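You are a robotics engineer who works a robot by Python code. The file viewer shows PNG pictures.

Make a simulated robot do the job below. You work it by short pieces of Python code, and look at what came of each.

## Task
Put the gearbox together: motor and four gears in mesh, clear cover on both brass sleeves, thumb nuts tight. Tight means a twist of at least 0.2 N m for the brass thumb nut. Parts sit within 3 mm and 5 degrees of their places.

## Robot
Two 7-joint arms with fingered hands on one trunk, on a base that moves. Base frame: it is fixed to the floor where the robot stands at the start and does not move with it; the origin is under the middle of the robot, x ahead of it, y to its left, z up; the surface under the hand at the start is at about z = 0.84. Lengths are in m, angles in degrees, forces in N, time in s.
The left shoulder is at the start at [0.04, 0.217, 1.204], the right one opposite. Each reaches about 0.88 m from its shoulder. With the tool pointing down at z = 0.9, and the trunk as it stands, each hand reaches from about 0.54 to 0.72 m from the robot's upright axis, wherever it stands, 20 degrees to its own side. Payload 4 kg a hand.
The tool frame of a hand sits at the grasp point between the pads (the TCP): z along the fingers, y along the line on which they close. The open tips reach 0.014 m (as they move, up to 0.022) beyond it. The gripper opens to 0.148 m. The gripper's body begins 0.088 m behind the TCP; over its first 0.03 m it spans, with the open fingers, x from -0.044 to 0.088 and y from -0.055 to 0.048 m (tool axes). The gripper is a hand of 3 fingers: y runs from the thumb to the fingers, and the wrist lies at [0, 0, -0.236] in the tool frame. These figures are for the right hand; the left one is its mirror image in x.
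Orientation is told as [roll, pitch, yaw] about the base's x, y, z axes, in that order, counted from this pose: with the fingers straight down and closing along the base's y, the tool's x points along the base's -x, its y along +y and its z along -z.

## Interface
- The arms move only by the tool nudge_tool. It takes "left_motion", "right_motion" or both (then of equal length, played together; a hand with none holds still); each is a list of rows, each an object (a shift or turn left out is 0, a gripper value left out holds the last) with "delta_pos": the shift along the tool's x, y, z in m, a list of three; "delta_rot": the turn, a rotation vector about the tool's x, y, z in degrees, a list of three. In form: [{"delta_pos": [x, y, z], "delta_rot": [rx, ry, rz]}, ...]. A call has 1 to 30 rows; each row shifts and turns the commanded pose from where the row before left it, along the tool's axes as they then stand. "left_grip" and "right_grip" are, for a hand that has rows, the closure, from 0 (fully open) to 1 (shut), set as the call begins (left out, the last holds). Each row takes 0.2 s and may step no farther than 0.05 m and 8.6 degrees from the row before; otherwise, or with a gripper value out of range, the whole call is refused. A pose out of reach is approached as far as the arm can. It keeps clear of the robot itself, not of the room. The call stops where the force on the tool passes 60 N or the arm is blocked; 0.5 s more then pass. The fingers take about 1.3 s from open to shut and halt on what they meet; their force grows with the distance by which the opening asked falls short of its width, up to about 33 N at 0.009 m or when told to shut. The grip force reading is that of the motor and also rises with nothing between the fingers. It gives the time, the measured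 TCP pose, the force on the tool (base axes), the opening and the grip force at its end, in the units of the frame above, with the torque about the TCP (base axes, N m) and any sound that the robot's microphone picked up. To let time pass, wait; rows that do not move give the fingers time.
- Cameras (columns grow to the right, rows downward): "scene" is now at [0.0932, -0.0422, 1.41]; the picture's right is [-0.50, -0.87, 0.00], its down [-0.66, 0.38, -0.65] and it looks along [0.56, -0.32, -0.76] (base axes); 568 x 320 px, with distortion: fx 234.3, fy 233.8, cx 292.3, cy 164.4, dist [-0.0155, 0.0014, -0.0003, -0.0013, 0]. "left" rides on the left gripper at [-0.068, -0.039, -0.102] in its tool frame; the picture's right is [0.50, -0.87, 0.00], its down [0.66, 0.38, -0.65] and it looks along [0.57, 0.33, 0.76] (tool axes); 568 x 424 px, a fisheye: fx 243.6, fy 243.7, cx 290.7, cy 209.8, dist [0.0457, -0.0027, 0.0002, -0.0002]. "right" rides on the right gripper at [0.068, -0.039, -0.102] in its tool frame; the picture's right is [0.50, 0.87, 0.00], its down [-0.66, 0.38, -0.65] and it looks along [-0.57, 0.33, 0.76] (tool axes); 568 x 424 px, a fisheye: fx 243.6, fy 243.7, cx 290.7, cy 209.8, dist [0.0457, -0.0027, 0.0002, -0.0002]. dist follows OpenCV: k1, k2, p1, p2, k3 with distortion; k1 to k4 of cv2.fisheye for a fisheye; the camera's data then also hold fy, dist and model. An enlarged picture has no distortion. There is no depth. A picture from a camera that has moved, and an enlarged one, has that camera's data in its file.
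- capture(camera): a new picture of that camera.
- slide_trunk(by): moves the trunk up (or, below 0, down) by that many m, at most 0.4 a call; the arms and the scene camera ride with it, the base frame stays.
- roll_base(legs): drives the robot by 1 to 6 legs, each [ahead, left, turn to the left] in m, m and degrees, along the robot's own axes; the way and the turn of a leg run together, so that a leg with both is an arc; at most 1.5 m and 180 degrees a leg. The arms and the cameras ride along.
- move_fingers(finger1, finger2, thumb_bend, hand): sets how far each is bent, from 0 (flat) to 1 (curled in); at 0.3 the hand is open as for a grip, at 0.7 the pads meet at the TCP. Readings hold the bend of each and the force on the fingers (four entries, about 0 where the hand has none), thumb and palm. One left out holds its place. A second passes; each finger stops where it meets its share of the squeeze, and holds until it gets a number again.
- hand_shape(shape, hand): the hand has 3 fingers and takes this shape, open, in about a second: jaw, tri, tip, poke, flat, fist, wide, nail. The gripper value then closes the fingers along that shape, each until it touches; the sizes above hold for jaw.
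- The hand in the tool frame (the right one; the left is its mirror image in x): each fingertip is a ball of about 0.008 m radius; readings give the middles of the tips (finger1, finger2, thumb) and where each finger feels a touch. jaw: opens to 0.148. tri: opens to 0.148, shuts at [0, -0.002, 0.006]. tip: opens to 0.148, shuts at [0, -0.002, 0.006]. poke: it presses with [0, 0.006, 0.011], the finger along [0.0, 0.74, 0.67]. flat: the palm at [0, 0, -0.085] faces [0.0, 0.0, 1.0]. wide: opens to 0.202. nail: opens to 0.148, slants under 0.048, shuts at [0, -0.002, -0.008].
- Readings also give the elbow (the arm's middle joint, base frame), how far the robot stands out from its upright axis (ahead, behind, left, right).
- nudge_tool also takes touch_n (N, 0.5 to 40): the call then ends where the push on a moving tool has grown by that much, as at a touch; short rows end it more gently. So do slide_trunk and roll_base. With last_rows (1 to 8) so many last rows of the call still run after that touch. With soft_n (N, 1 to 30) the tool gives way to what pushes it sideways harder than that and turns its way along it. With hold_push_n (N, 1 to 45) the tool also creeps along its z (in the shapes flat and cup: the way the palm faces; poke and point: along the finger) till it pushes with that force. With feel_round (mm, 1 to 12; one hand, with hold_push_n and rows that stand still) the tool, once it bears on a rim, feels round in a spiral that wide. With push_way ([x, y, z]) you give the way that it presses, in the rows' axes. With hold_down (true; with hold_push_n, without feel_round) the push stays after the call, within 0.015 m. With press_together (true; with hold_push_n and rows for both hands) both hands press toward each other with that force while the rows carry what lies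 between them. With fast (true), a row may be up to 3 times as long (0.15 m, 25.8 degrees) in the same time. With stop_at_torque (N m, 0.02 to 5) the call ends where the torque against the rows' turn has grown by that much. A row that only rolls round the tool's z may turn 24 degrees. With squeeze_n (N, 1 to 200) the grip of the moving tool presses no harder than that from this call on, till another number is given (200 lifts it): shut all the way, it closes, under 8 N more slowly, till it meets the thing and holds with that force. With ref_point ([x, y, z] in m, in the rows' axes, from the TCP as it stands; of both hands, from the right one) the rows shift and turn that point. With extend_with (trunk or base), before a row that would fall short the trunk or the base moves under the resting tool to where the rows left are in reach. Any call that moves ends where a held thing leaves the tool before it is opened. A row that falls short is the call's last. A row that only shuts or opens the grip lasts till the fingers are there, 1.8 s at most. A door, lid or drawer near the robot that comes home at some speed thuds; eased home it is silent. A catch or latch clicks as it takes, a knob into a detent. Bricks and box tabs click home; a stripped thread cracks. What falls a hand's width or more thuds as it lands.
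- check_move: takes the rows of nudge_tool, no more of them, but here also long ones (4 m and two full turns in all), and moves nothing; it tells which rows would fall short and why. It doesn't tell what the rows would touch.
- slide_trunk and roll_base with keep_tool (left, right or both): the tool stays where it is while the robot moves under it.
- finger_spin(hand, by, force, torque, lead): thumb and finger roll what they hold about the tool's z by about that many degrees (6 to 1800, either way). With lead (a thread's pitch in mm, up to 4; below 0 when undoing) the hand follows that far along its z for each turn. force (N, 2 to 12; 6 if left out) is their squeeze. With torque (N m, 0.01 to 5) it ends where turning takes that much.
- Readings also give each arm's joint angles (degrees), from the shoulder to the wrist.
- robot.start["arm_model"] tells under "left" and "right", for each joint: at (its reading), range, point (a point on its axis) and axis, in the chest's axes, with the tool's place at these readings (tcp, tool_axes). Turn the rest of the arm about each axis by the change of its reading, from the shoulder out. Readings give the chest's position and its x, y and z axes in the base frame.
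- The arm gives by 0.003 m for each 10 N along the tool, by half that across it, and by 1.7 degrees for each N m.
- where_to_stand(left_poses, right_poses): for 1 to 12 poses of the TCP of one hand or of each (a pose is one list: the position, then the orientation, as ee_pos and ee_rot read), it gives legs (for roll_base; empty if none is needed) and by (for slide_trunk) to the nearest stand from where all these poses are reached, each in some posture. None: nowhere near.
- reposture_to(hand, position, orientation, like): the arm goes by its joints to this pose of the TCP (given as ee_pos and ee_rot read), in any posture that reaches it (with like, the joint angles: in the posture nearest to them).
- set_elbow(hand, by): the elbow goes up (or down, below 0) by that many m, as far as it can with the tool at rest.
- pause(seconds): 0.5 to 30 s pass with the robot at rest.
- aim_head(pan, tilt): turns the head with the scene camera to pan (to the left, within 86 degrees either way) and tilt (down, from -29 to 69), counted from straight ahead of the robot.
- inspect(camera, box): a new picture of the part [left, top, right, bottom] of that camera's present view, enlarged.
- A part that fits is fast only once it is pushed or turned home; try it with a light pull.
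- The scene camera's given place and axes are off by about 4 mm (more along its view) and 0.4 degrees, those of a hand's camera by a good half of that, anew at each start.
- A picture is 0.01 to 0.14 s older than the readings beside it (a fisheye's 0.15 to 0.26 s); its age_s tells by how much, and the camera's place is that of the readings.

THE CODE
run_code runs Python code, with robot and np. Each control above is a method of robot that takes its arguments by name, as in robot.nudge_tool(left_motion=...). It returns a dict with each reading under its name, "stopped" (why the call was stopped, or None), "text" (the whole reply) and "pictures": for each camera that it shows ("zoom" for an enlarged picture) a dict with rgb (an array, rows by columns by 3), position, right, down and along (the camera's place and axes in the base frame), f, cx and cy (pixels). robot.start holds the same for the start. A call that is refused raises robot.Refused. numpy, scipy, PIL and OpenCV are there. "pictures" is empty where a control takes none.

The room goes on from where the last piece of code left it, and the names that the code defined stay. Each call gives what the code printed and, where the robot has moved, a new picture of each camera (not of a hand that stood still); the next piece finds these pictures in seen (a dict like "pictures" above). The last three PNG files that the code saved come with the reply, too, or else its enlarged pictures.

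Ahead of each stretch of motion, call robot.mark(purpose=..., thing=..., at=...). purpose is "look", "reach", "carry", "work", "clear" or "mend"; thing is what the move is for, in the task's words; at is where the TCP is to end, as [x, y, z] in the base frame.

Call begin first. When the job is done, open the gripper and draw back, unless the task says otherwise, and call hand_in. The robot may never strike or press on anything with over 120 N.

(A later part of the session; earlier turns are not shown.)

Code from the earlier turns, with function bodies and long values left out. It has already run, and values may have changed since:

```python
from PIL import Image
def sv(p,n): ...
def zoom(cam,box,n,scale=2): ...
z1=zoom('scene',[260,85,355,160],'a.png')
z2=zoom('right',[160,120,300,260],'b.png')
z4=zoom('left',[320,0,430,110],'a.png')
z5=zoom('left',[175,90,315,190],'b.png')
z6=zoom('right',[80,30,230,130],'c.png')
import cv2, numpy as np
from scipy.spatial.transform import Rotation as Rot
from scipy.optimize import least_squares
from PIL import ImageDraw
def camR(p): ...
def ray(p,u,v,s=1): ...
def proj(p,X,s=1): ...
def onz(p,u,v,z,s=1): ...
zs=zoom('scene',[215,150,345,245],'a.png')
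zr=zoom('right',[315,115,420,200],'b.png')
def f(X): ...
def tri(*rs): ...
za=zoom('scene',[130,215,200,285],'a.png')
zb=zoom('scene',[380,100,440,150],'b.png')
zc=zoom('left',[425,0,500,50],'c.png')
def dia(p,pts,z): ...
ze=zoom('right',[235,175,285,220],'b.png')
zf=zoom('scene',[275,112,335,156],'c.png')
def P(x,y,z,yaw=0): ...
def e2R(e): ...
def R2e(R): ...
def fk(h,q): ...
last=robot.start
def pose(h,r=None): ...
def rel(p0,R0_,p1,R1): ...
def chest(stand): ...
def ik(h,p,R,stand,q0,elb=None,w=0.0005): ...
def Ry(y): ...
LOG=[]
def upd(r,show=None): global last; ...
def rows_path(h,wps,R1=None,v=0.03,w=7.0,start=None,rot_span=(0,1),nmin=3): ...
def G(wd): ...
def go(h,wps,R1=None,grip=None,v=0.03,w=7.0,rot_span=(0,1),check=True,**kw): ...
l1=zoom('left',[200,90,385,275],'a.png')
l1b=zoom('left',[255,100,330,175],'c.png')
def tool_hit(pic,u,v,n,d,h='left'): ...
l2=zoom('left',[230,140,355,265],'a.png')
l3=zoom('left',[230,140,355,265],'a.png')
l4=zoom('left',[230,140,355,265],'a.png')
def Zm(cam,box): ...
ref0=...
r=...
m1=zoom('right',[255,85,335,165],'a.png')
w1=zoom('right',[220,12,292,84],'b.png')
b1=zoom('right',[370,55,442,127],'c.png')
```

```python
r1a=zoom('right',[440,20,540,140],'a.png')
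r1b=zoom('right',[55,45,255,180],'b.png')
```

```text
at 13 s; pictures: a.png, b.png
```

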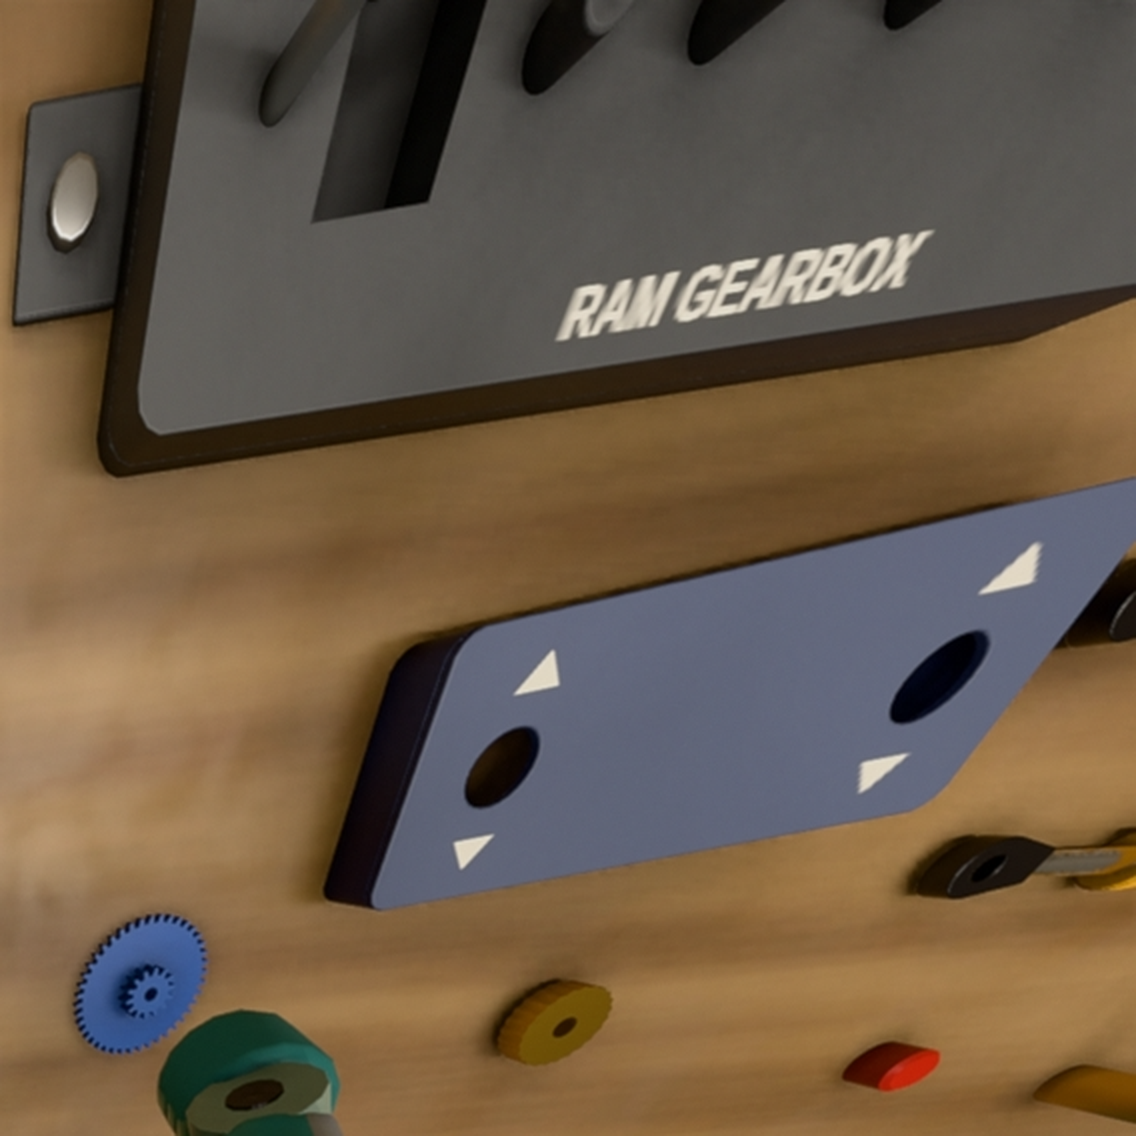

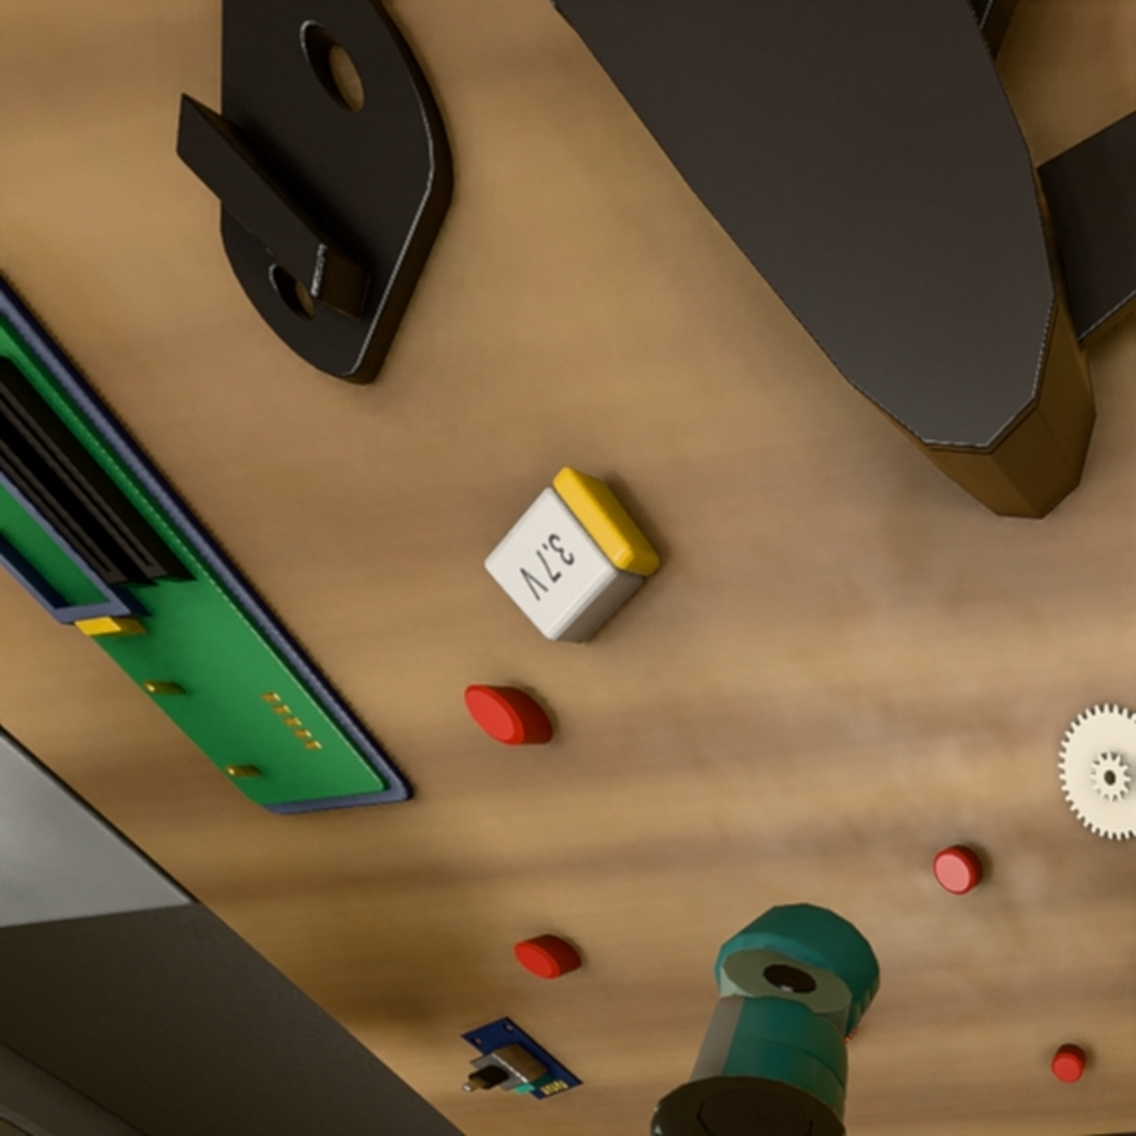

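```python
rb=ref0['r_b']
OBS=[]  # (cam,group,pic,u,v,name,sigma_px at 2x)
def add(cam,g,pic,d,s=1.5):
    for k,(u,v) in d.items(): OBS.append((cam,g,pic,u,v,k,s))
add('scene','S0',zs,{'white':(510,195),'motor':(641,230),'nut1':(724,331),'orange':(258,497),'red1':(411,302),'blue':(842,109),'red2':(565,415),'red3':(61,367)})
add('scene','S0',z1,{'nut2':(1011,557),'At':(395,355),'Bt':(748,186),'s1':(490,330),'s2':(545,305),'s3':(606,276),'s4':(671,244),'black':(466,86),'screwA':(336,530),'h1':(745,509),'h2':(913,398)})
add('scene','S0',zf,{'pk_nA':(387,415),'pk_nB':(457,379),'pk_fB':(392,320),'s1':(474,171),'s2':(568,127),'s3':(671,77),'s4':(781,24),'At':(310,209),'screwA':(210,513)})
add('scene','S0',za,{'slvL':(520,231),'red4':(847,189)})
add('scene','S0',zb,{'slvR':(630,321),'red5':(354,494)})
add('right','R0',zr,{'white':(168,831),'motor':(231,627),'nut1':(305,366),'orange':(862,844),'red1':(443,848),'red2':(579,526),'red4':(1064,1041)})
add('right','R0',z2,{'blue':(978,188),'At':(856,759),'Bt':(227,559),'s1':(710,686),'s2':(620,656),'s3':(513,622),'s4':(391,582),'black':(183,868),'screwA':(958,632),'h1':(656,260),'h2':(273,140)})
add('right','R0',rb,{'pk_nA':(706,479),'pk_nB':(573,434),'pk_fB':(523,556),'pk_fA':(653,600),'s1':(415,664),'s2':(229,602),'At':(714,817),'screwA':(928,553)})
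add('right','R0',z6,{'nut2':(1044,841),'slvR':(347,426),'red5':(685,602)})
add('left','L0',z4,{'white':(319,465),'motor':(602,709),'nut1':(659,887),'red1':(97,807),'red2':(341,1062)})
add('left','L0',z5,{'orange':(913,470),'slvL':(185,778),'red4':(507,609),'red3':(426,165),'jh':(409,853)})
add('left','L0',zc,{'blue':(225,734),'nut2':(965,299),'h1':(658,117)},2.5)
add('left','L1',l1b,{'slvL':(562,775)}); add('left','L1',l1,{'red4':(1097,123)},3)
add('left','L2',l2,{'slvL':(553,505),'jh':(886,626)})
add('right','R1',m1,{'motor':(491,505),'nut1':(632,968)}); add('right','R1',w1,{'white':(599,662)}); add('right','R1',b1,{'blue':(547,665)})
add('right','R1',r1a,{'pk_nA':(312,223),'pk_nB':(430,201),'screwA':(76,196),'h1':(502,767),'h2':(941,677),'nut2':(565,1028),'red5':(908,1067)},2)
add('right','R1',r1b,{'red1':(954,872),'red2':(1067,1066),'red3':(492,715),'red4':(537,959)},2)
def corr(pic,c,g=None):
    q=dict(pic); Rc=camR(pic); pos=np.array(pic['position'],float)+Rc@c[:3]; Rn=Rc@Rot.from_rotvec(c[3:]).as_matrix()
    if g is not None: pos=pos+g[:3]; Rn=Rot.from_rotvec(g[3:]).as_matrix()@Rn
    q['position']=pos; q['right'],q['down'],q['along']=Rn.T; return q
def BA(OBS,same=[],sg=(0.0005,0.06),verbose=True):
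    cams=sorted({o[0] for o in OBS}); gs=sorted({o[1] for o in OBS}); names=sorted({o[5] for o in OBS})
    names=[n for n in names if len({o[1] for o in OBS if o[5]==n})>1]
    O=[o for o in OBS if o[5] in names]
    X0=np.array([tri(*[ray(o[2],o[3],o[4],2) for o in O if o[5]==n])[0] for n in names])
    Rc=np.array([camR(o[2]) for o in O]); Pc=np.array([o[2]['position'] for o in O])
    dl=np.array([camR(o[2]).T@ray(o[2],o[3],o[4],2)[1] for o in O])
    sig=np.array([o[6]/(2*o[2]['f'])*d[2] for o,d in zip(O,dl)])
    ci=[cams.index(o[0]) for o in O]; gi=[gs.index(o[1]) for o in O]; ni=[names.index(o[5]) for o in O]
    nc,ng=len(cams),len(gs)
    pc=np.array([[0.004,0.004,0.006,.007,.007,.007] if c=='scene' else [0.0025,0.0025,0.003,.004,.004,.004] for c in cams])
    pg=np.array([sg[0]]*3+[np.radians(sg[1])]*3)
    def res(x):
        C=x[:6*nc].reshape(nc,6); Gg=x[6*nc:6*(nc+ng)].reshape(ng,6); X=x[6*(nc+ng):].reshape(-1,3)
        pos=Pc+np.einsum('nij,nj->ni',Rc,C[ci,:3])+Gg[gi,:3]
        Rn=Rot.from_rotvec(Gg[gi,3:]).as_matrix()@Rc@Rot.from_rotvec(C[ci,3:]).as_matrix()
        v=np.einsum('nji,nj->ni',Rn,X[ni]-pos); v/=np.linalg.norm(v,axis=1)[:,None]
        e=[((v-dl)/sig[:,None]).ravel(),(C/pc).ravel(),(Gg/pg).ravel()]
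        for grp in same:
            zz=np.array([X[names.index(n),2] for n in grp if n in names]); e.append((zz-zz.mean())/0.0002)
        return np.concatenate(e)
    x0=np.r_[np.zeros(6*(nc+ng)),X0.ravel()]
    s=least_squares(res,x0,loss='soft_l1',f_scale=2,x_scale=0.001); x=s.x
    cov=np.linalg.inv(s.jac.T@s.jac); sd=np.sqrt(np.diag(cov))
    C=dict(zip(cams,x[:6*nc].reshape(nc,6))); Gg=dict(zip(gs,x[6*nc:6*(nc+ng)].reshape(ng,6))); X=dict(zip(names,x[6*(nc+ng):].reshape(-1,3)))
    e=np.linalg.norm(s.fun[:3*len(O)].reshape(-1,3),axis=1)
    if verbose:
        for i,c in enumerate(cams): print(c,np.round(C[c][:3]*1000,2),np.round(np.degrees(C[c][3:]),2),'sd',np.round(sd[6*i:6*i+3]*1000,1))
        for g in gs: print(g,np.round(Gg[g][:3]*1000,2),np.round(np.degrees(Gg[g][3:]),2))
        print('rms',np.sqrt((e**2).mean()),[(o[1],o[5],round(float(a),1)) for o,a in zip(O,e) if a>2.5])
    return C,Gg,X
SAME=[['white','orange','blue'],['nut1','nut2'],['red1','red2','red3','red4','red5'],['s1','s2','s3','s4'],['At','Bt'],['pk_nA','pk_nB','pk_fA','pk_fB'],['slvL','slvR'],['h1','h2']]
CAL,GG,PT=BA(OBS,SAME)
for k,v in PT.items(): print(k,v)
```

```text
left [-2.77 -2.59 -0.4 ] [-0.14  0.1  -0.05] sd [1.3 1.6 1.7]
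right [ 0.68  1.14 -1.05] [-0.13  0.05 -0.15] sd [0.7 1.5 1.6]
scene [ 3.43 -0.39 -0.5 ] [ 0.04  0.35 -0.02] sd [1.8 2.  2. ]
L0 [-0.12  0.02  0.09] [0.01 0.03 0.01]
L1 [ 0.44 -0.26 -0.38] [-0.01 -0.02 -0.  ]
L2 [-0.17  0.29  0.22] [ 0.01  0.   -0.  ]
R0 [-0.03  0.01 -0.01] [-0.06 -0.02  0.04]
R1 [-0.06 -0.01  0.06] [-0.06  0.02 -0.03]
S0 [-0.02 -0.04  0.01] [-0.01  0.   -0.  ]
rms 1.1474937863860515 [('R0', 'At', 3.0), ('R0', 's1', 3.4), ('R0', 's2', 3.4), ('R0', 'screwA', 3.0), ('R0', 'screwA', 2.5)]
At [ 0.5951 -0.3208  0.9237]
Bt [ 0.6156 -0.4989  0.9236]
black [ 0.8326 -0.4931  0.8506]
blue [ 0.4517 -0.3606  0.8517]
h1 [ 0.51   -0.4296  0.862 ]
h2 [ 0.5286 -0.5285  0.8619]
jh [0.3795 0.1073 0.8403]
motor [ 0.4238 -0.2366  0.8766]
nut1 [ 0.3761 -0.2492  0.8528]
nut2 [ 0.4437 -0.5107  0.8527]
orange [ 0.4028 -0.055   0.8517]
pk_fB [ 0.6113 -0.3517  0.8648]
pk_nA [ 0.5836 -0.3337  0.8648]
pk_nB [ 0.5862 -0.3546  0.8648]
red1 [ 0.4552 -0.1424  0.8508]
red2 [ 0.3754 -0.1734  0.8507]
red3 [ 0.4975 -0.0045  0.8508]
red4 [0.4206 0.0393 0.8507]
red5 [ 0.4306 -0.6536  0.8506]
s1 [ 0.6009 -0.3666  0.9114]
s2 [ 0.6035 -0.3935  0.9113]
s3 [ 0.608  -0.4251  0.9112]
s4 [ 0.6118 -0.4591  0.9112]
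screwA [ 0.593  -0.292   0.8459]
slvL [0.4332 0.111  0.8813]
slvR [ 0.424  -0.738   0.8813]
white [ 0.4845 -0.2042  0.8517]
at 13 s; pictures: none, as the robot has not moved
```

```python
for n,a,b,c in [('s1',(710,686),(415,664),(245,667)),('At',(856,759),(714,817),(598,850)),('screw',(958,632),(928,553),(849,538)),('s2',(620,656),(229,602),(26,597))]:
    print(n,[np.round(onz(p,*uv,0.9,2)*1000,2) for p,uv in ((z2,a),(rb,b),(ze,c))])
for p in (z2,rb,ze): print({a:b for a,b in p.items() if a!='rgb'})
```

```text
s1 [array([ 608.82, -367.61,  900.  ]), array([ 607.28, -366.22,  900.  ]), array([ 609.04, -367.44,  900.  ])]
At [array([ 613.64, -316.9 ,  900.  ]), array([ 612.65, -315.64,  900.  ]), array([ 614.85, -316.57,  900.  ])]
screw [array([ 553.6 , -312.31,  900.  ]), array([ 551.92, -310.82,  900.  ]), array([ 554.09, -311.91,  900.  ])]
s2 [array([ 611.36, -395.15,  900.  ]), array([ 609.86, -393.76,  900.  ]), array([ 612.02, -394.81,  900.  ])]
{'position': array([ 0.268 , -0.4397,  1.306 ]), 'right': array([-0.4975,  0.8674,  0.0007]), 'down': array([0.6561, 0.3757, 0.6544]), 'along': array([ 0.5675,  0.3261, -0.7561]), 'f': 870.6, 'cx': 533.1, 'cy': 367.7, 'age_s': 0.174}
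{'position': array([ 0.2663, -0.4378,  1.3053]), 'right': array([-0.4995,  0.8663,  0.0013]), 'down': array([0.6553, 0.3769, 0.6546]), 'along': array([ 0.5666,  0.3279, -0.756 ]), 'f': 1794.0, 'cx': 580.6, 'cy': 382.8, 'age_s': 0.163}
{'position': array([ 0.268 , -0.4397,  1.306 ]), 'right': array([-0.4975,  0.8674,  0.0007]), 'down': array([0.6561, 0.3757, 0.6544]), 'along': array([ 0.5675,  0.3261, -0.7561]), 'f': 2118.9, 'cx': 556.0, 'cy': 393.1, 'age_s': 0.174}
at 13 s; pictures: none, as the robot has not moved
```

```python
def intool(pic,r,h):
    p,R=pose(h,r); return np.round(R.T@(pic['position']-p)*1000,1), np.round(Rot.from_matrix(R.T@camR(pic)).as_euler('ZXZ',degrees=True),2)
print(intool(z2,robot.start,'right'),intool(rb,LOG[3],'right'),intool(m1,LOG[4],'right'))
print(intool(z4,robot.start,'left'),intool(l1,LOG[0],'left'),intool(l2,LOG[1],'left'),intool(l3,LOG[2],'left'),intool(l4,LOG[3],'left'))
for L in LOG: print(L['right_ee_pos'],L['right_ee_rot'],L['chest position'],L['chest axes'][2])
OBS=[(o[0],'R0b',*o[2:]) if o[2] is rb else o for o in OBS]
CAL,GG,PT=BA(OBS,SAME,sg=(0.0008,0.07))
for k,v in PT.items(): print(k,v)
```

```text
(array([  68. ,  -38.6, -104.4]), array([-119.94,   40.74, -179.99])) (array([  69.1,  -39.7, -102.3]), array([-120.11,   40.75, -179.94])) (array([  66.8,  -40.2, -101.8]), array([-120.1 ,   40.83,  179.96]))
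(array([ -66.5,  -39. , -102.8]), array([119.96,  40.77, 179.92])) (array([ -68.2,  -39.9, -102.6]), array([120.14,  40.74, 179.84])) (array([ -67.2,  -38.7, -102.7]), array([ 120.02,   40.7 , -179.97])) (array([ -67.2,  -38.6, -102.8]), array([ 120.02,   40.67, -179.95])) (array([ -66.5,  -39.3, -102.4]), array([ 120.09,   40.76, -179.94]))
[0.3361, -0.4005, 1.2017] [0.1, 0.0, -0.1] [0.0039, -0.0017, 1.2036] [0.0036, -0.0011, 1.0]
[0.3362, -0.4005, 1.2017] [0.1, 0.0, -0.1] [0.004, -0.0017, 1.2036] [0.0037, -0.0011, 1.0]
[0.3367, -0.3994, 1.2031] [0.1, 0.0, -0.1] [0.0041, -0.0016, 1.2036] [0.0037, -0.0011, 1.0]
[0.3356, -0.398, 1.2032] [0.1, -0.1, -0.1] [0.0033, -0.0005, 1.2043] [0.0032, -0.0004, 1.0]
[0.4225, -0.2385, 0.9897] [-0.1, 0.1, 150.6] [0.0048, 0.0009, 1.206] [0.0042, -0.0002, 1.0]
left [-2.27 -2.33  0.28] [-0.12  0.05 -0.02] sd [1.5 1.6 1.7]
right [ 0.49  2.18 -0.04] [ 0.06  0.03 -0.09] sd [0.8 1.5 1.7]
scene [ 4.32 -0.64 -0.51] [-0.02  0.3   0.03] sd [1.9 2.1 2.2]
L0 [-0.17  0.08  0.1 ] [0.01 0.03 0.01]
L1 [ 0.57 -0.31 -0.49] [-0.01 -0.01 -0.  ]
L2 [-0.13  0.33  0.21] [ 0. -0.  0.]
R0 [-0.37  0.5  -0.17] [-0.02  0.02  0.06]
R0b [ 0.35 -0.46  0.  ] [-0.03 -0.03 -0.02]
R1 [-0.15 -0.01  0.31] [-0.05  0.01 -0.03]
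S0 [-0.06 -0.14  0.02] [-0.    0.   -0.01]
rms 0.5577771092733811 []
At [ 0.5955 -0.3216  0.9227]
Bt [ 0.6146 -0.4984  0.9227]
black [ 0.8303 -0.4925  0.8501]
blue [ 0.4509 -0.3605  0.8516]
h1 [ 0.5089 -0.4292  0.8622]
h2 [ 0.5272 -0.5278  0.8622]
jh [0.3791 0.1072 0.8402]
motor [ 0.4231 -0.2364  0.8766]
nut1 [ 0.3755 -0.249   0.8527]
nut2 [ 0.4427 -0.5102  0.8527]
orange [ 0.4022 -0.055   0.8516]
pk_fB [ 0.6119 -0.3527  0.8634]
pk_nA [ 0.5841 -0.3346  0.8635]
pk_nB [ 0.5866 -0.3555  0.8634]
red1 [ 0.4544 -0.1424  0.8507]
red2 [ 0.3747 -0.1732  0.8506]
red3 [ 0.4969 -0.0045  0.8507]
red4 [0.4201 0.0392 0.8506]
red5 [ 0.4295 -0.6528  0.8506]
s1 [ 0.6009 -0.3673  0.9106]
s2 [ 0.6035 -0.3942  0.9106]
s3 [ 0.607  -0.4249  0.9106]
s4 [ 0.6108 -0.4588  0.9106]
screwA [ 0.5933 -0.2926  0.8445]
slvL [0.4328 0.1108 0.8814]
slvR [ 0.4228 -0.7368  0.8814]
white [ 0.4838 -0.204   0.8516]
at 13 s; pictures: none, as the robot has not moved
```

```python
def Cc(pic,cam,g=None): return corr(pic,CAL[cam],GG.get(g))
q=Cc(rb,'right','R0b')
pk=np.array([onz(q,u,v,0.8634,2) for u,v in [(706,479),(573,434),(523,556),(653,600)]]); print(pk,pk.mean(0),[round(1000*np.linalg.norm(pk[i]-pk[i-1]),1) for i in range(4)])
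for z in (0.845,0.847,0.849): print(z,onz(q,668,540,z,2),onz(q,547,503,z,2))
q=Cc(m1,'right','R1')
for z in (0.864,0.866): print(z,np.array([onz(q,u,v,z,2) for u,v in [(470,281),(651,393),(511,618),(340,516)]]).mean(0))
yw=150.1; ydir=Ry(yw)[:,1]
mc=np.array([0.4231,-0.2364,0])
tgt=mc+0.007*ydir; tgt[2]=0.8675
robot.mark(purpose='reach',thing='motor',at=f(tgt))
r=go('right',[tgt+[0,0,0.05],tgt+[0,0,0.022]],Ry(yw),grip=G(0.05),v=0.018,squeeze_n=9)
m2=zoom('right',[220,110,360,250],'a.png')
```

```text
[[ 0.5842 -0.3345  0.8634]
 [ 0.5867 -0.3555  0.8634]
 [ 0.6119 -0.3527  0.8634]
 [ 0.6097 -0.3316  0.8634]] [ 0.5981 -0.3436  0.8634] [np.float64(25.6), np.float64(21.2), np.float64(25.4), np.float64(21.3)]
0.845 [ 0.6115 -0.3303  0.845 ] [ 0.6144 -0.3502  0.845 ]
0.847 [ 0.61   -0.3308  0.847 ] [ 0.6129 -0.3506  0.847 ]
0.849 [ 0.6085 -0.3312  0.849 ] [ 0.6114 -0.3509  0.849 ]
0.864 [ 0.4223 -0.2364  0.864 ]
0.866 [ 0.423  -0.2364  0.866 ]
right t 15.6 stop: None | pos [0.4201, -0.2424, 0.8888] rot [0.0, -0.1, 150.1] F [-0.3, -0.7, 0.2] M [0.01, 0.02, 0.0] w 0.0509 gf 0.1
   tips [[0.0241, 0.0151, 0.0051], [-0.0241, 0.0139, 0.005], [-0.0001, -0.0332, 0.0051]] bend [0.6, 0.6, 0.55] ff [0.0, 0.0, 0.0, 0.0, 0.0, 0.0] q [71.8, 51.9, -81.7, 119.5, -138.2, 109.7, -28.7]
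    ['left_touch: [[-0.0074, 0.0053, 0.0067], [0.0062, 0.0039, 0.0066], [-0.0011, -0.0058, 0.0058]]', "right joints allow a turn about the tool's z of: [220.0, -160.0]"]
at 16 s; pictures: scene, right, a.png
```

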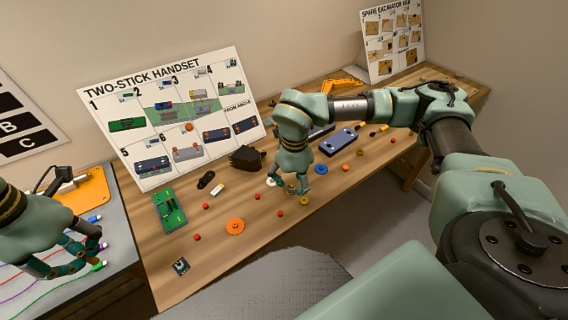

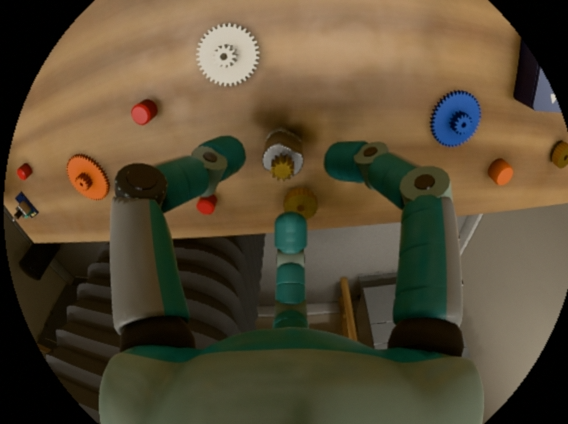

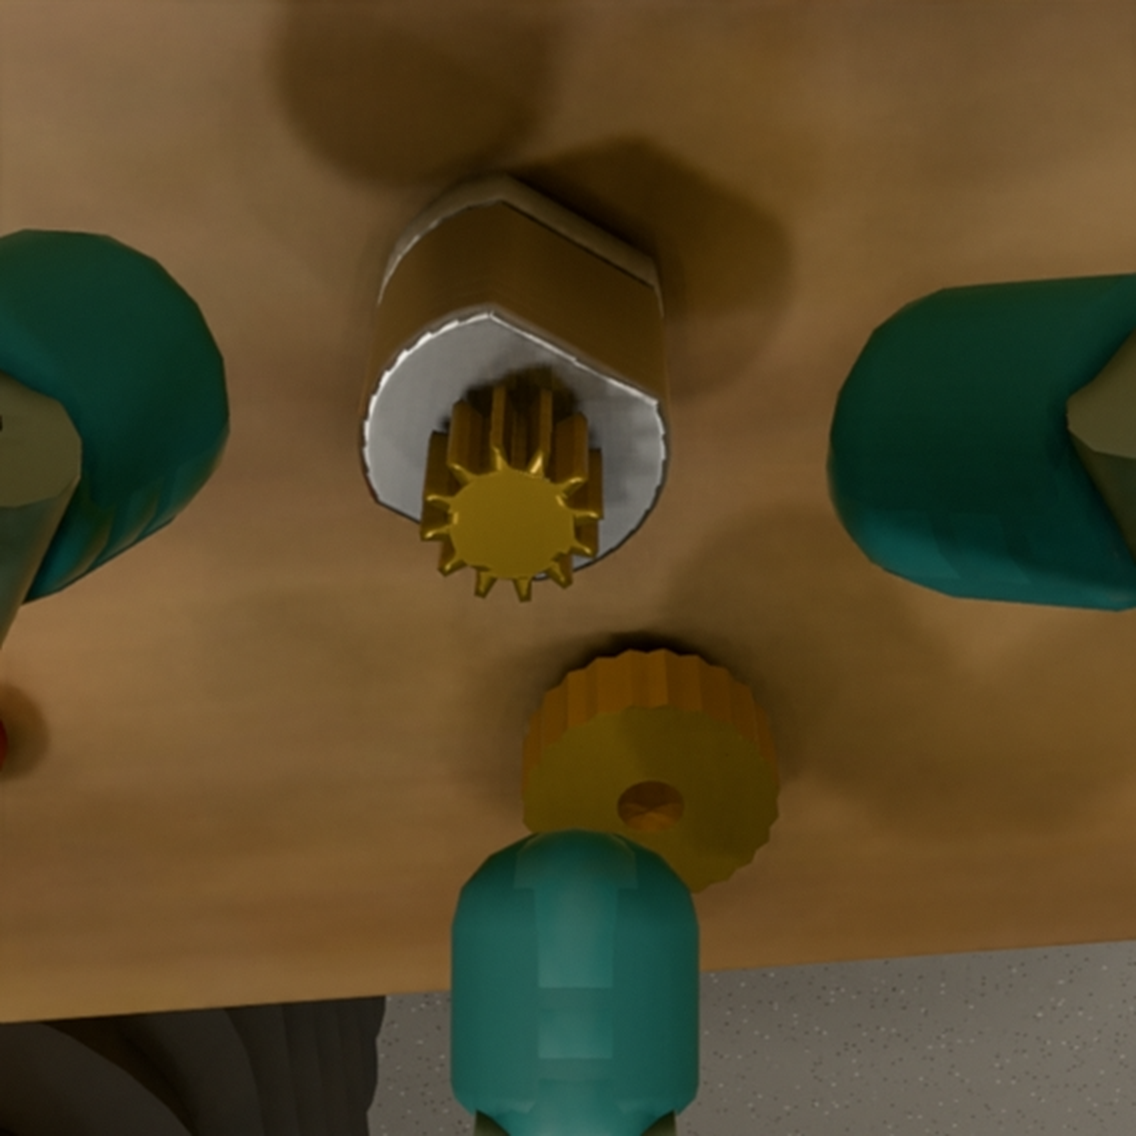

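```python
w2=zoom('right',[188,15,268,95],'a.png')
b2=zoom('right',[415,80,495,160],'b.png')
o2=zoom('right',[50,140,125,215],'c.png')
```

```text
at 16 s; pictures: a.png, b.png, c.png
```

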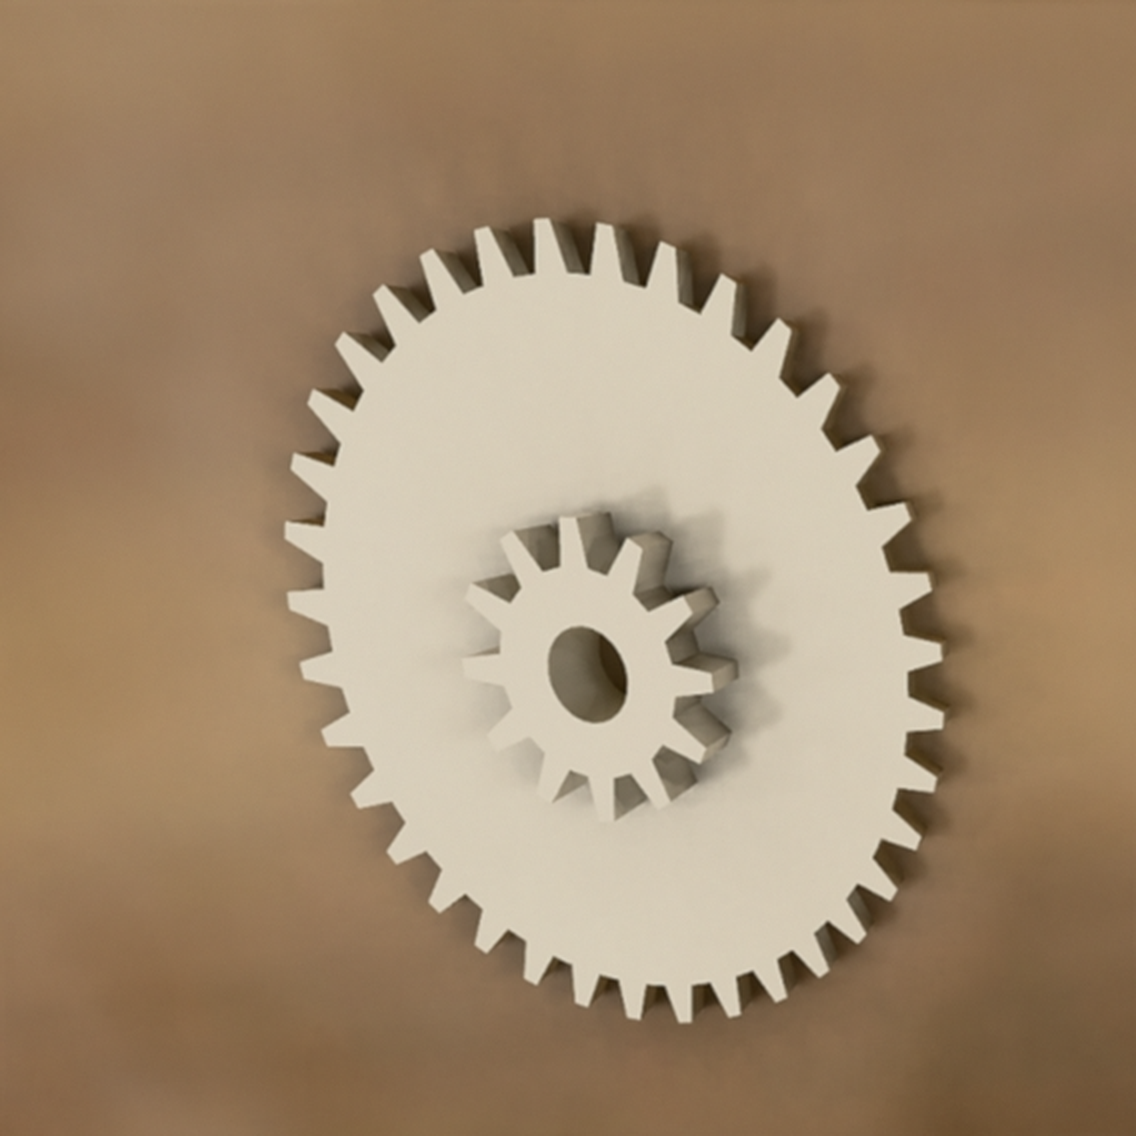

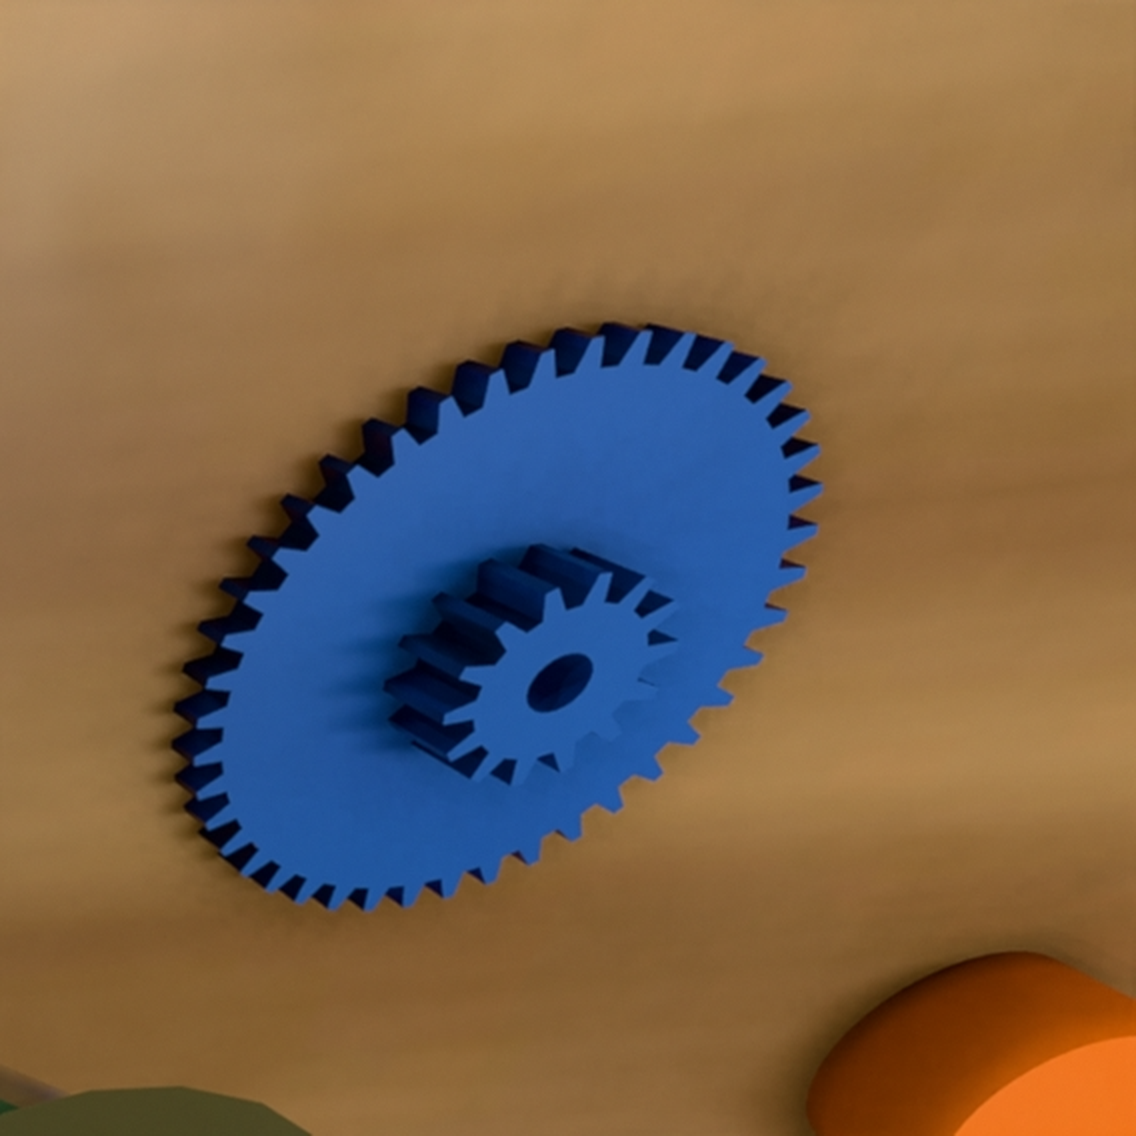

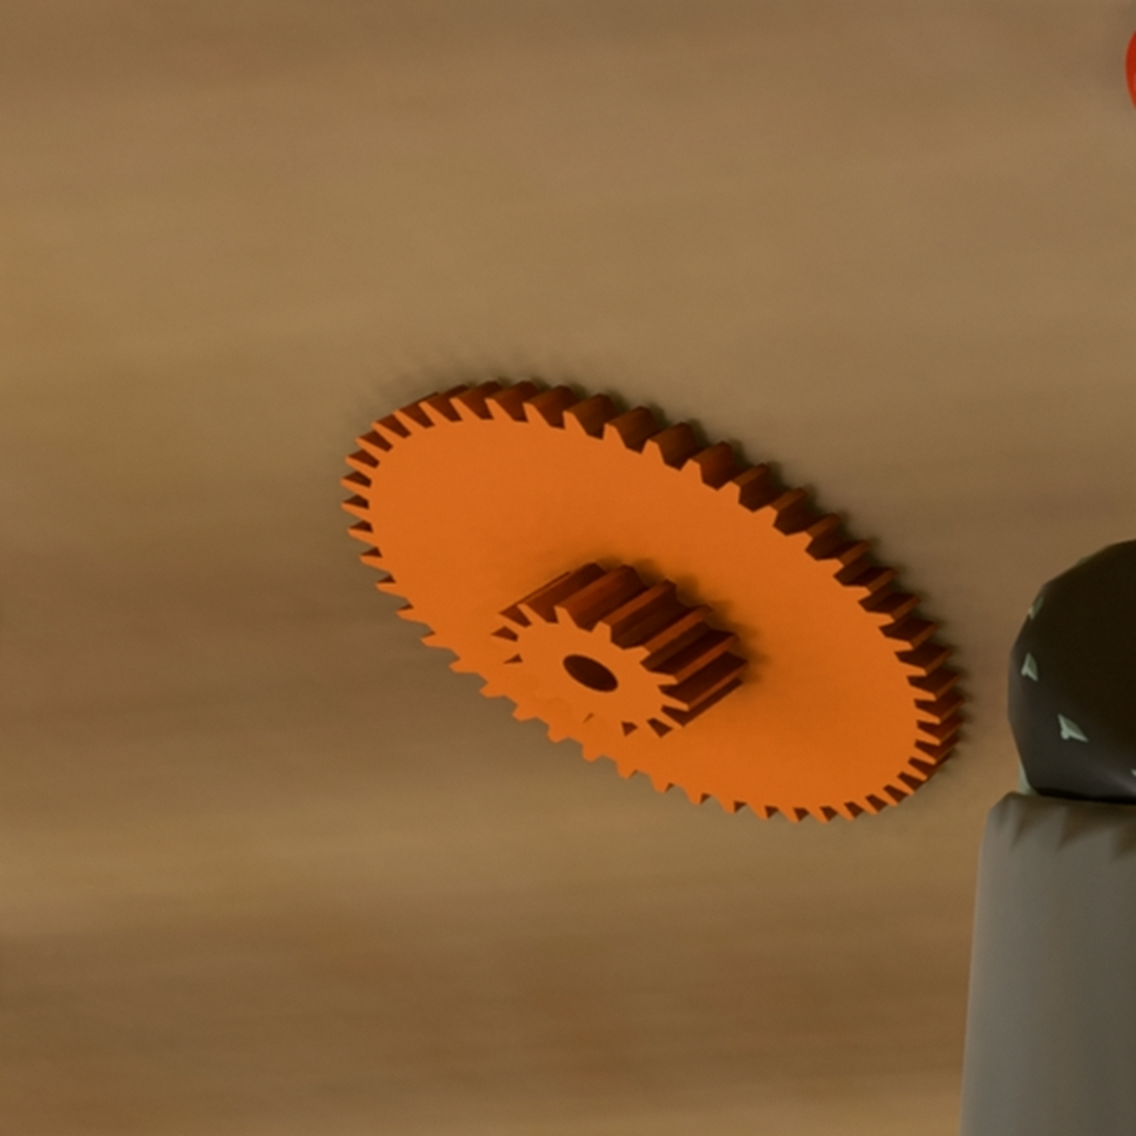

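```python
from scipy.ndimage import map_coordinates, gaussian_filter
MOUNT={'right':(np.array([0.0678,-0.0392,-0.1025]),Rot.from_euler('ZXZ',[-120,40.76,180],degrees=True).as_matrix()),
       'left':(np.array([-0.0676,-0.0391,-0.1026]),Rot.from_euler('ZXZ',[120,40.74,180],degrees=True).as_matrix())}
def nominal(pic,h,r=None):
    p,R=pose(h,r); q=dict(pic); q['position']=p+R@MOUNT[h][0]; q['right'],q['down'],q['along']=(R@MOUNT[h][1]).T; return q
def W(pic,h,r=None): return corr(nominal(pic,h,r),CAL[h]) if h!='scene' else corr(pic,CAL[h])
def projN(p,X):
    c=(np.asarray(X)-p['position'])@camR(p); return np.c_[p['f']*c[:,0]/c[:,2]+p['cx'],p['f']*c[:,1]/c[:,2]+p['cy']]
def seg(a,b,n=3,m=0.2):
    a=np.array(a,float);b=np.array(b,float);t=np.linspace(m,1-m,n) if n>1 else np.array([.5]); d=(b-a)/np.linalg.norm(b-a)
    return np.c_[a+np.outer(t,b-a),np.tile(d,(len(t),1))]
def arc(r,z,a0=0,a1=360,n=36,c=(0,0)):
    a=np.radians(np.linspace(a0,a1,n,endpoint=(a1-a0)%360!=0)); return np.c_[c[0]+r*np.cos(a),c[1]+r*np.sin(a),np.full(n,z),-np.sin(a),np.cos(a),0*a]
def teeth(N,z,ph=0,tw=0.34e-3,rw=0.80e-3,da=1e-3,dd=1.3e-3):
    r=N/2*1e-3; E=[]
    for k in range(N):
        a=ph+2*np.pi*k/N; e=np.array([np.cos(a),np.sin(a),0]); t=np.array([-np.sin(a),np.cos(a),0]); Zz=np.array([0,0,z])
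        a2=a+2*np.pi/N; e2=np.array([np.cos(a2),np.sin(a2),0]); t2=np.array([-np.sin(a2),np.cos(a2),0])
        A=e*(r-dd)-t*rw+Zz;B=e*(r+da)-t*tw+Zz;C=e*(r+da)+t*tw+Zz;D=e*(r-dd)+t*rw+Zz;A2=e2*(r-dd)-t2*rw+Zz
        E+=[seg(A,B,2,.3),seg(B,C,1),seg(C,D,2,.3),seg(D,A2,1)]
    return np.vstack(E)
def place(E,x):
    R=Rot.from_rotvec([x[3],x[4],0]).as_matrix()@Rot.from_rotvec([0,0,x[5]]).as_matrix()
    return np.c_[E[:,:3]@R.T+x[:3],E[:,3:6]@R.T]
def prep(p,s=0.7):
    k='_g%.1f'%s
    if k not in p:
        im=np.sqrt(p['rgb'].astype(float)*255); p[k]=[gaussian_filter(im[...,c],s) for c in range(3)]
    return p[k]
def search(p,E,w,mask=None):
    u=projN(p,E[:,:3]); t=projN(p,E[:,:3]+1e-4*E[:,3:6])-u; t/=np.linalg.norm(t,axis=1)[:,None]+1e-12; n=np.c_[-t[:,1],t[:,0]]
    s=np.arange(-w-0.5,w+0.51,0.25); pts=u[:,None]+s[None,:,None]*n[:,None]
    prof=np.stack([sum(map_coordinates(g,[pts[...,1]+o*t[:,None,1],pts[...,0]+o*t[:,None,0]],order=1,mode='nearest') for o in (-.7,0,.7))/3 for g in prep(p)],-1)
    g=np.linalg.norm(prof[:,4:]-prof[:,:-4],axis=-1); s=s[2:-2]
    i=np.argmax(g*np.exp(-0.5*(s/(1.2*w))**2),1); j=np.clip(i,1,len(s)-2); k=np.arange(len(i))
    den=g[k,j-1]-2*g[k,j]+g[k,j+1]; off=np.where(den<-1e-9,0.5*(g[k,j-1]-g[k,j+1])/np.minimum(den,-1e-9),0)
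    d=s[j]+0.25*np.clip(off,-1,1); wt=np.clip((g[k,i]-1.5)/6,0,1)*(i>0)*(i<len(s)-1)
    H,Wd=p['rgb'].shape[:2]; wt=wt*((u[:,0]>3)&(u[:,0]<Wd-4)&(u[:,1]>3)&(u[:,1]<H-4))
    if mask is not None: wt=wt*mask(p,u)
    return u+d[:,None]*n,n,wt
def fit(views,x0,sig,ws=(6,4,3,2,1.5,1.5),mask=None,pr=True):
    """views: list of (pic, model(x)->E in world)"""
    x0=np.array(x0,float); sig=np.array(sig,float); x=x0.copy(); fr=sig>0
    for w in ws:
        T=[search(p,m(x),w,mask) for p,m in views]
        def res(y):
            xx=x.copy(); xx[fr]=x0[fr]+y*sig[fr]
            return np.concatenate([((projN(p,m(xx)[:,:3])-t)*n).sum(1)*wt/0.5 for (p,m),(t,n,wt) in zip(views,T)]+[y])
        s=least_squares(res,(x[fr]-x0[fr])/sig[fr],loss='cauchy',f_scale=max(1,w/1.5),max_nfev=12); x[fr]=x0[fr]+s.x*sig[fr]
    wt=np.concatenate([t[2] for t in T]); e=s.fun[:len(wt)][wt>0.5]*0.5
    sd=np.zeros(len(x)); sd[fr]=np.sqrt(np.diag(np.linalg.pinv(s.jac.T@s.jac)))*sig[fr]
    if pr: print('  n',len(e),'of',len(wt),'med|e| px',round(float(np.median(np.abs(e))),2),'inl',round(float((np.abs(e)<0.7).mean()),2),'sd',np.round(sd*1000,2))
    return x
def show(p,Es,n,s=2,gam=1.0):
    rgb=(255*(p['rgb']/255.)**gam).astype(np.uint8)
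    im=Image.fromarray(rgb).resize((p['rgb'].shape[1]*s,p['rgb'].shape[0]*s),Image.LANCZOS); d=ImageDraw.Draw(im)
    for E,col in zip(Es if isinstance(Es,list) else [Es],['red','lime','cyan','magenta','yellow']*3):
        for u,v in (projN(p,E[:,:3])+.5)*s-.5: d.ellipse([u-1.3,v-1.3,u+1.3,v+1.3],fill=col)
    im.save(n)
def phase_scan(p,model,x,idx,period,mask=None,n=24):
    best=[]
    for a in np.arange(n)/n*period:
        xx=np.array(x,float); xx[idx]=a; E=model(xx); t,nn,wt=search(p,E,2,mask); d=((t-projN(p,E[:,:3]))*nn).sum(1); best.append((wt*np.exp(-d**2/2)).sum())
    return np.argmax(best)/n*period
def pp(x): return 'xyz',np.round(x[:3]*1000,2).tolist(),'tilt',np.round(np.degrees(x[3:5]),2).tolist(),'yaw',round(float(np.degrees(x[5])),2),'rest',np.round(x[6:]*1000,2).tolist()
LOGR2=last
pw=W(w2,'right')
def mg(N,n): # origin: wheel top centre; x[6]=pinion height, x[7]=hole r, x[8:12] tooth shape
    return lambda x: place(np.vstack([teeth(N,0,0,*x[8:12]),teeth(n,x[6],0,*x[8:12]),arc(x[7],x[6])]),x)
c=onz(pw,588,674,0.8516,2); x=np.r_[c[0],c[1],0.8436,0,0,0,0.008,0.0023,.34e-3,.8e-3,1e-3,1.3e-3]
x[5]=phase_scan(pw,mg(36,12),x,5,2*np.pi/12,n=48)
xw=fit([(pw,mg(36,12))],x,[.003,.003,.003,.01,.01,.1,.002,.0005,2e-4,2e-4,1e-9,2e-4]); print(pp(xw)); show(pw,mg(36,12)(xw),'a.png')
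pb=W(b2,'right'); c=onz(pb,560,683,0.8516,2); x=xw.copy(); x[:2]=c[:2]
x[5]=phase_scan(pb,mg(42,14),x,5,2*np.pi/14,n=48)
xb=fit([(pb,mg(42,14))],x,[.003,.003,.003,.01,.01,.1,.002,.0005,2e-4,2e-4,1e-9,2e-4]); print(pp(xb)); show(pb,mg(42,14)(xb),'b.png')
```

```text
n 288 of 324 med|e| px 0.11 inl 0.92 sd [0.01 0.02 0.08 2.1  1.32 0.32 0.09 0.01 0.01 0.01 0.   0.01]
('xyz', [485.19, -205.82, 842.52], 'tilt', [0.06, 0.06], 'yaw', 11.52, 'rest', [8.05, 2.17, 0.42, 0.89, 1.0, 1.12])
  n 310 of 372 med|e| px 0.16 inl 0.95 sd [0.03 0.09 0.11 1.03 0.98 0.59 0.03 0.01 0.02 0.02 0.   0.02]
('xyz', [452.14, -362.27, 842.33], 'tilt', [0.2, -0.08], 'yaw', 2.57, 'rest', [8.06, 2.14, 0.45, 0.92, 1.0, 1.11])
at 16 s; pictures: a.png, b.png
```

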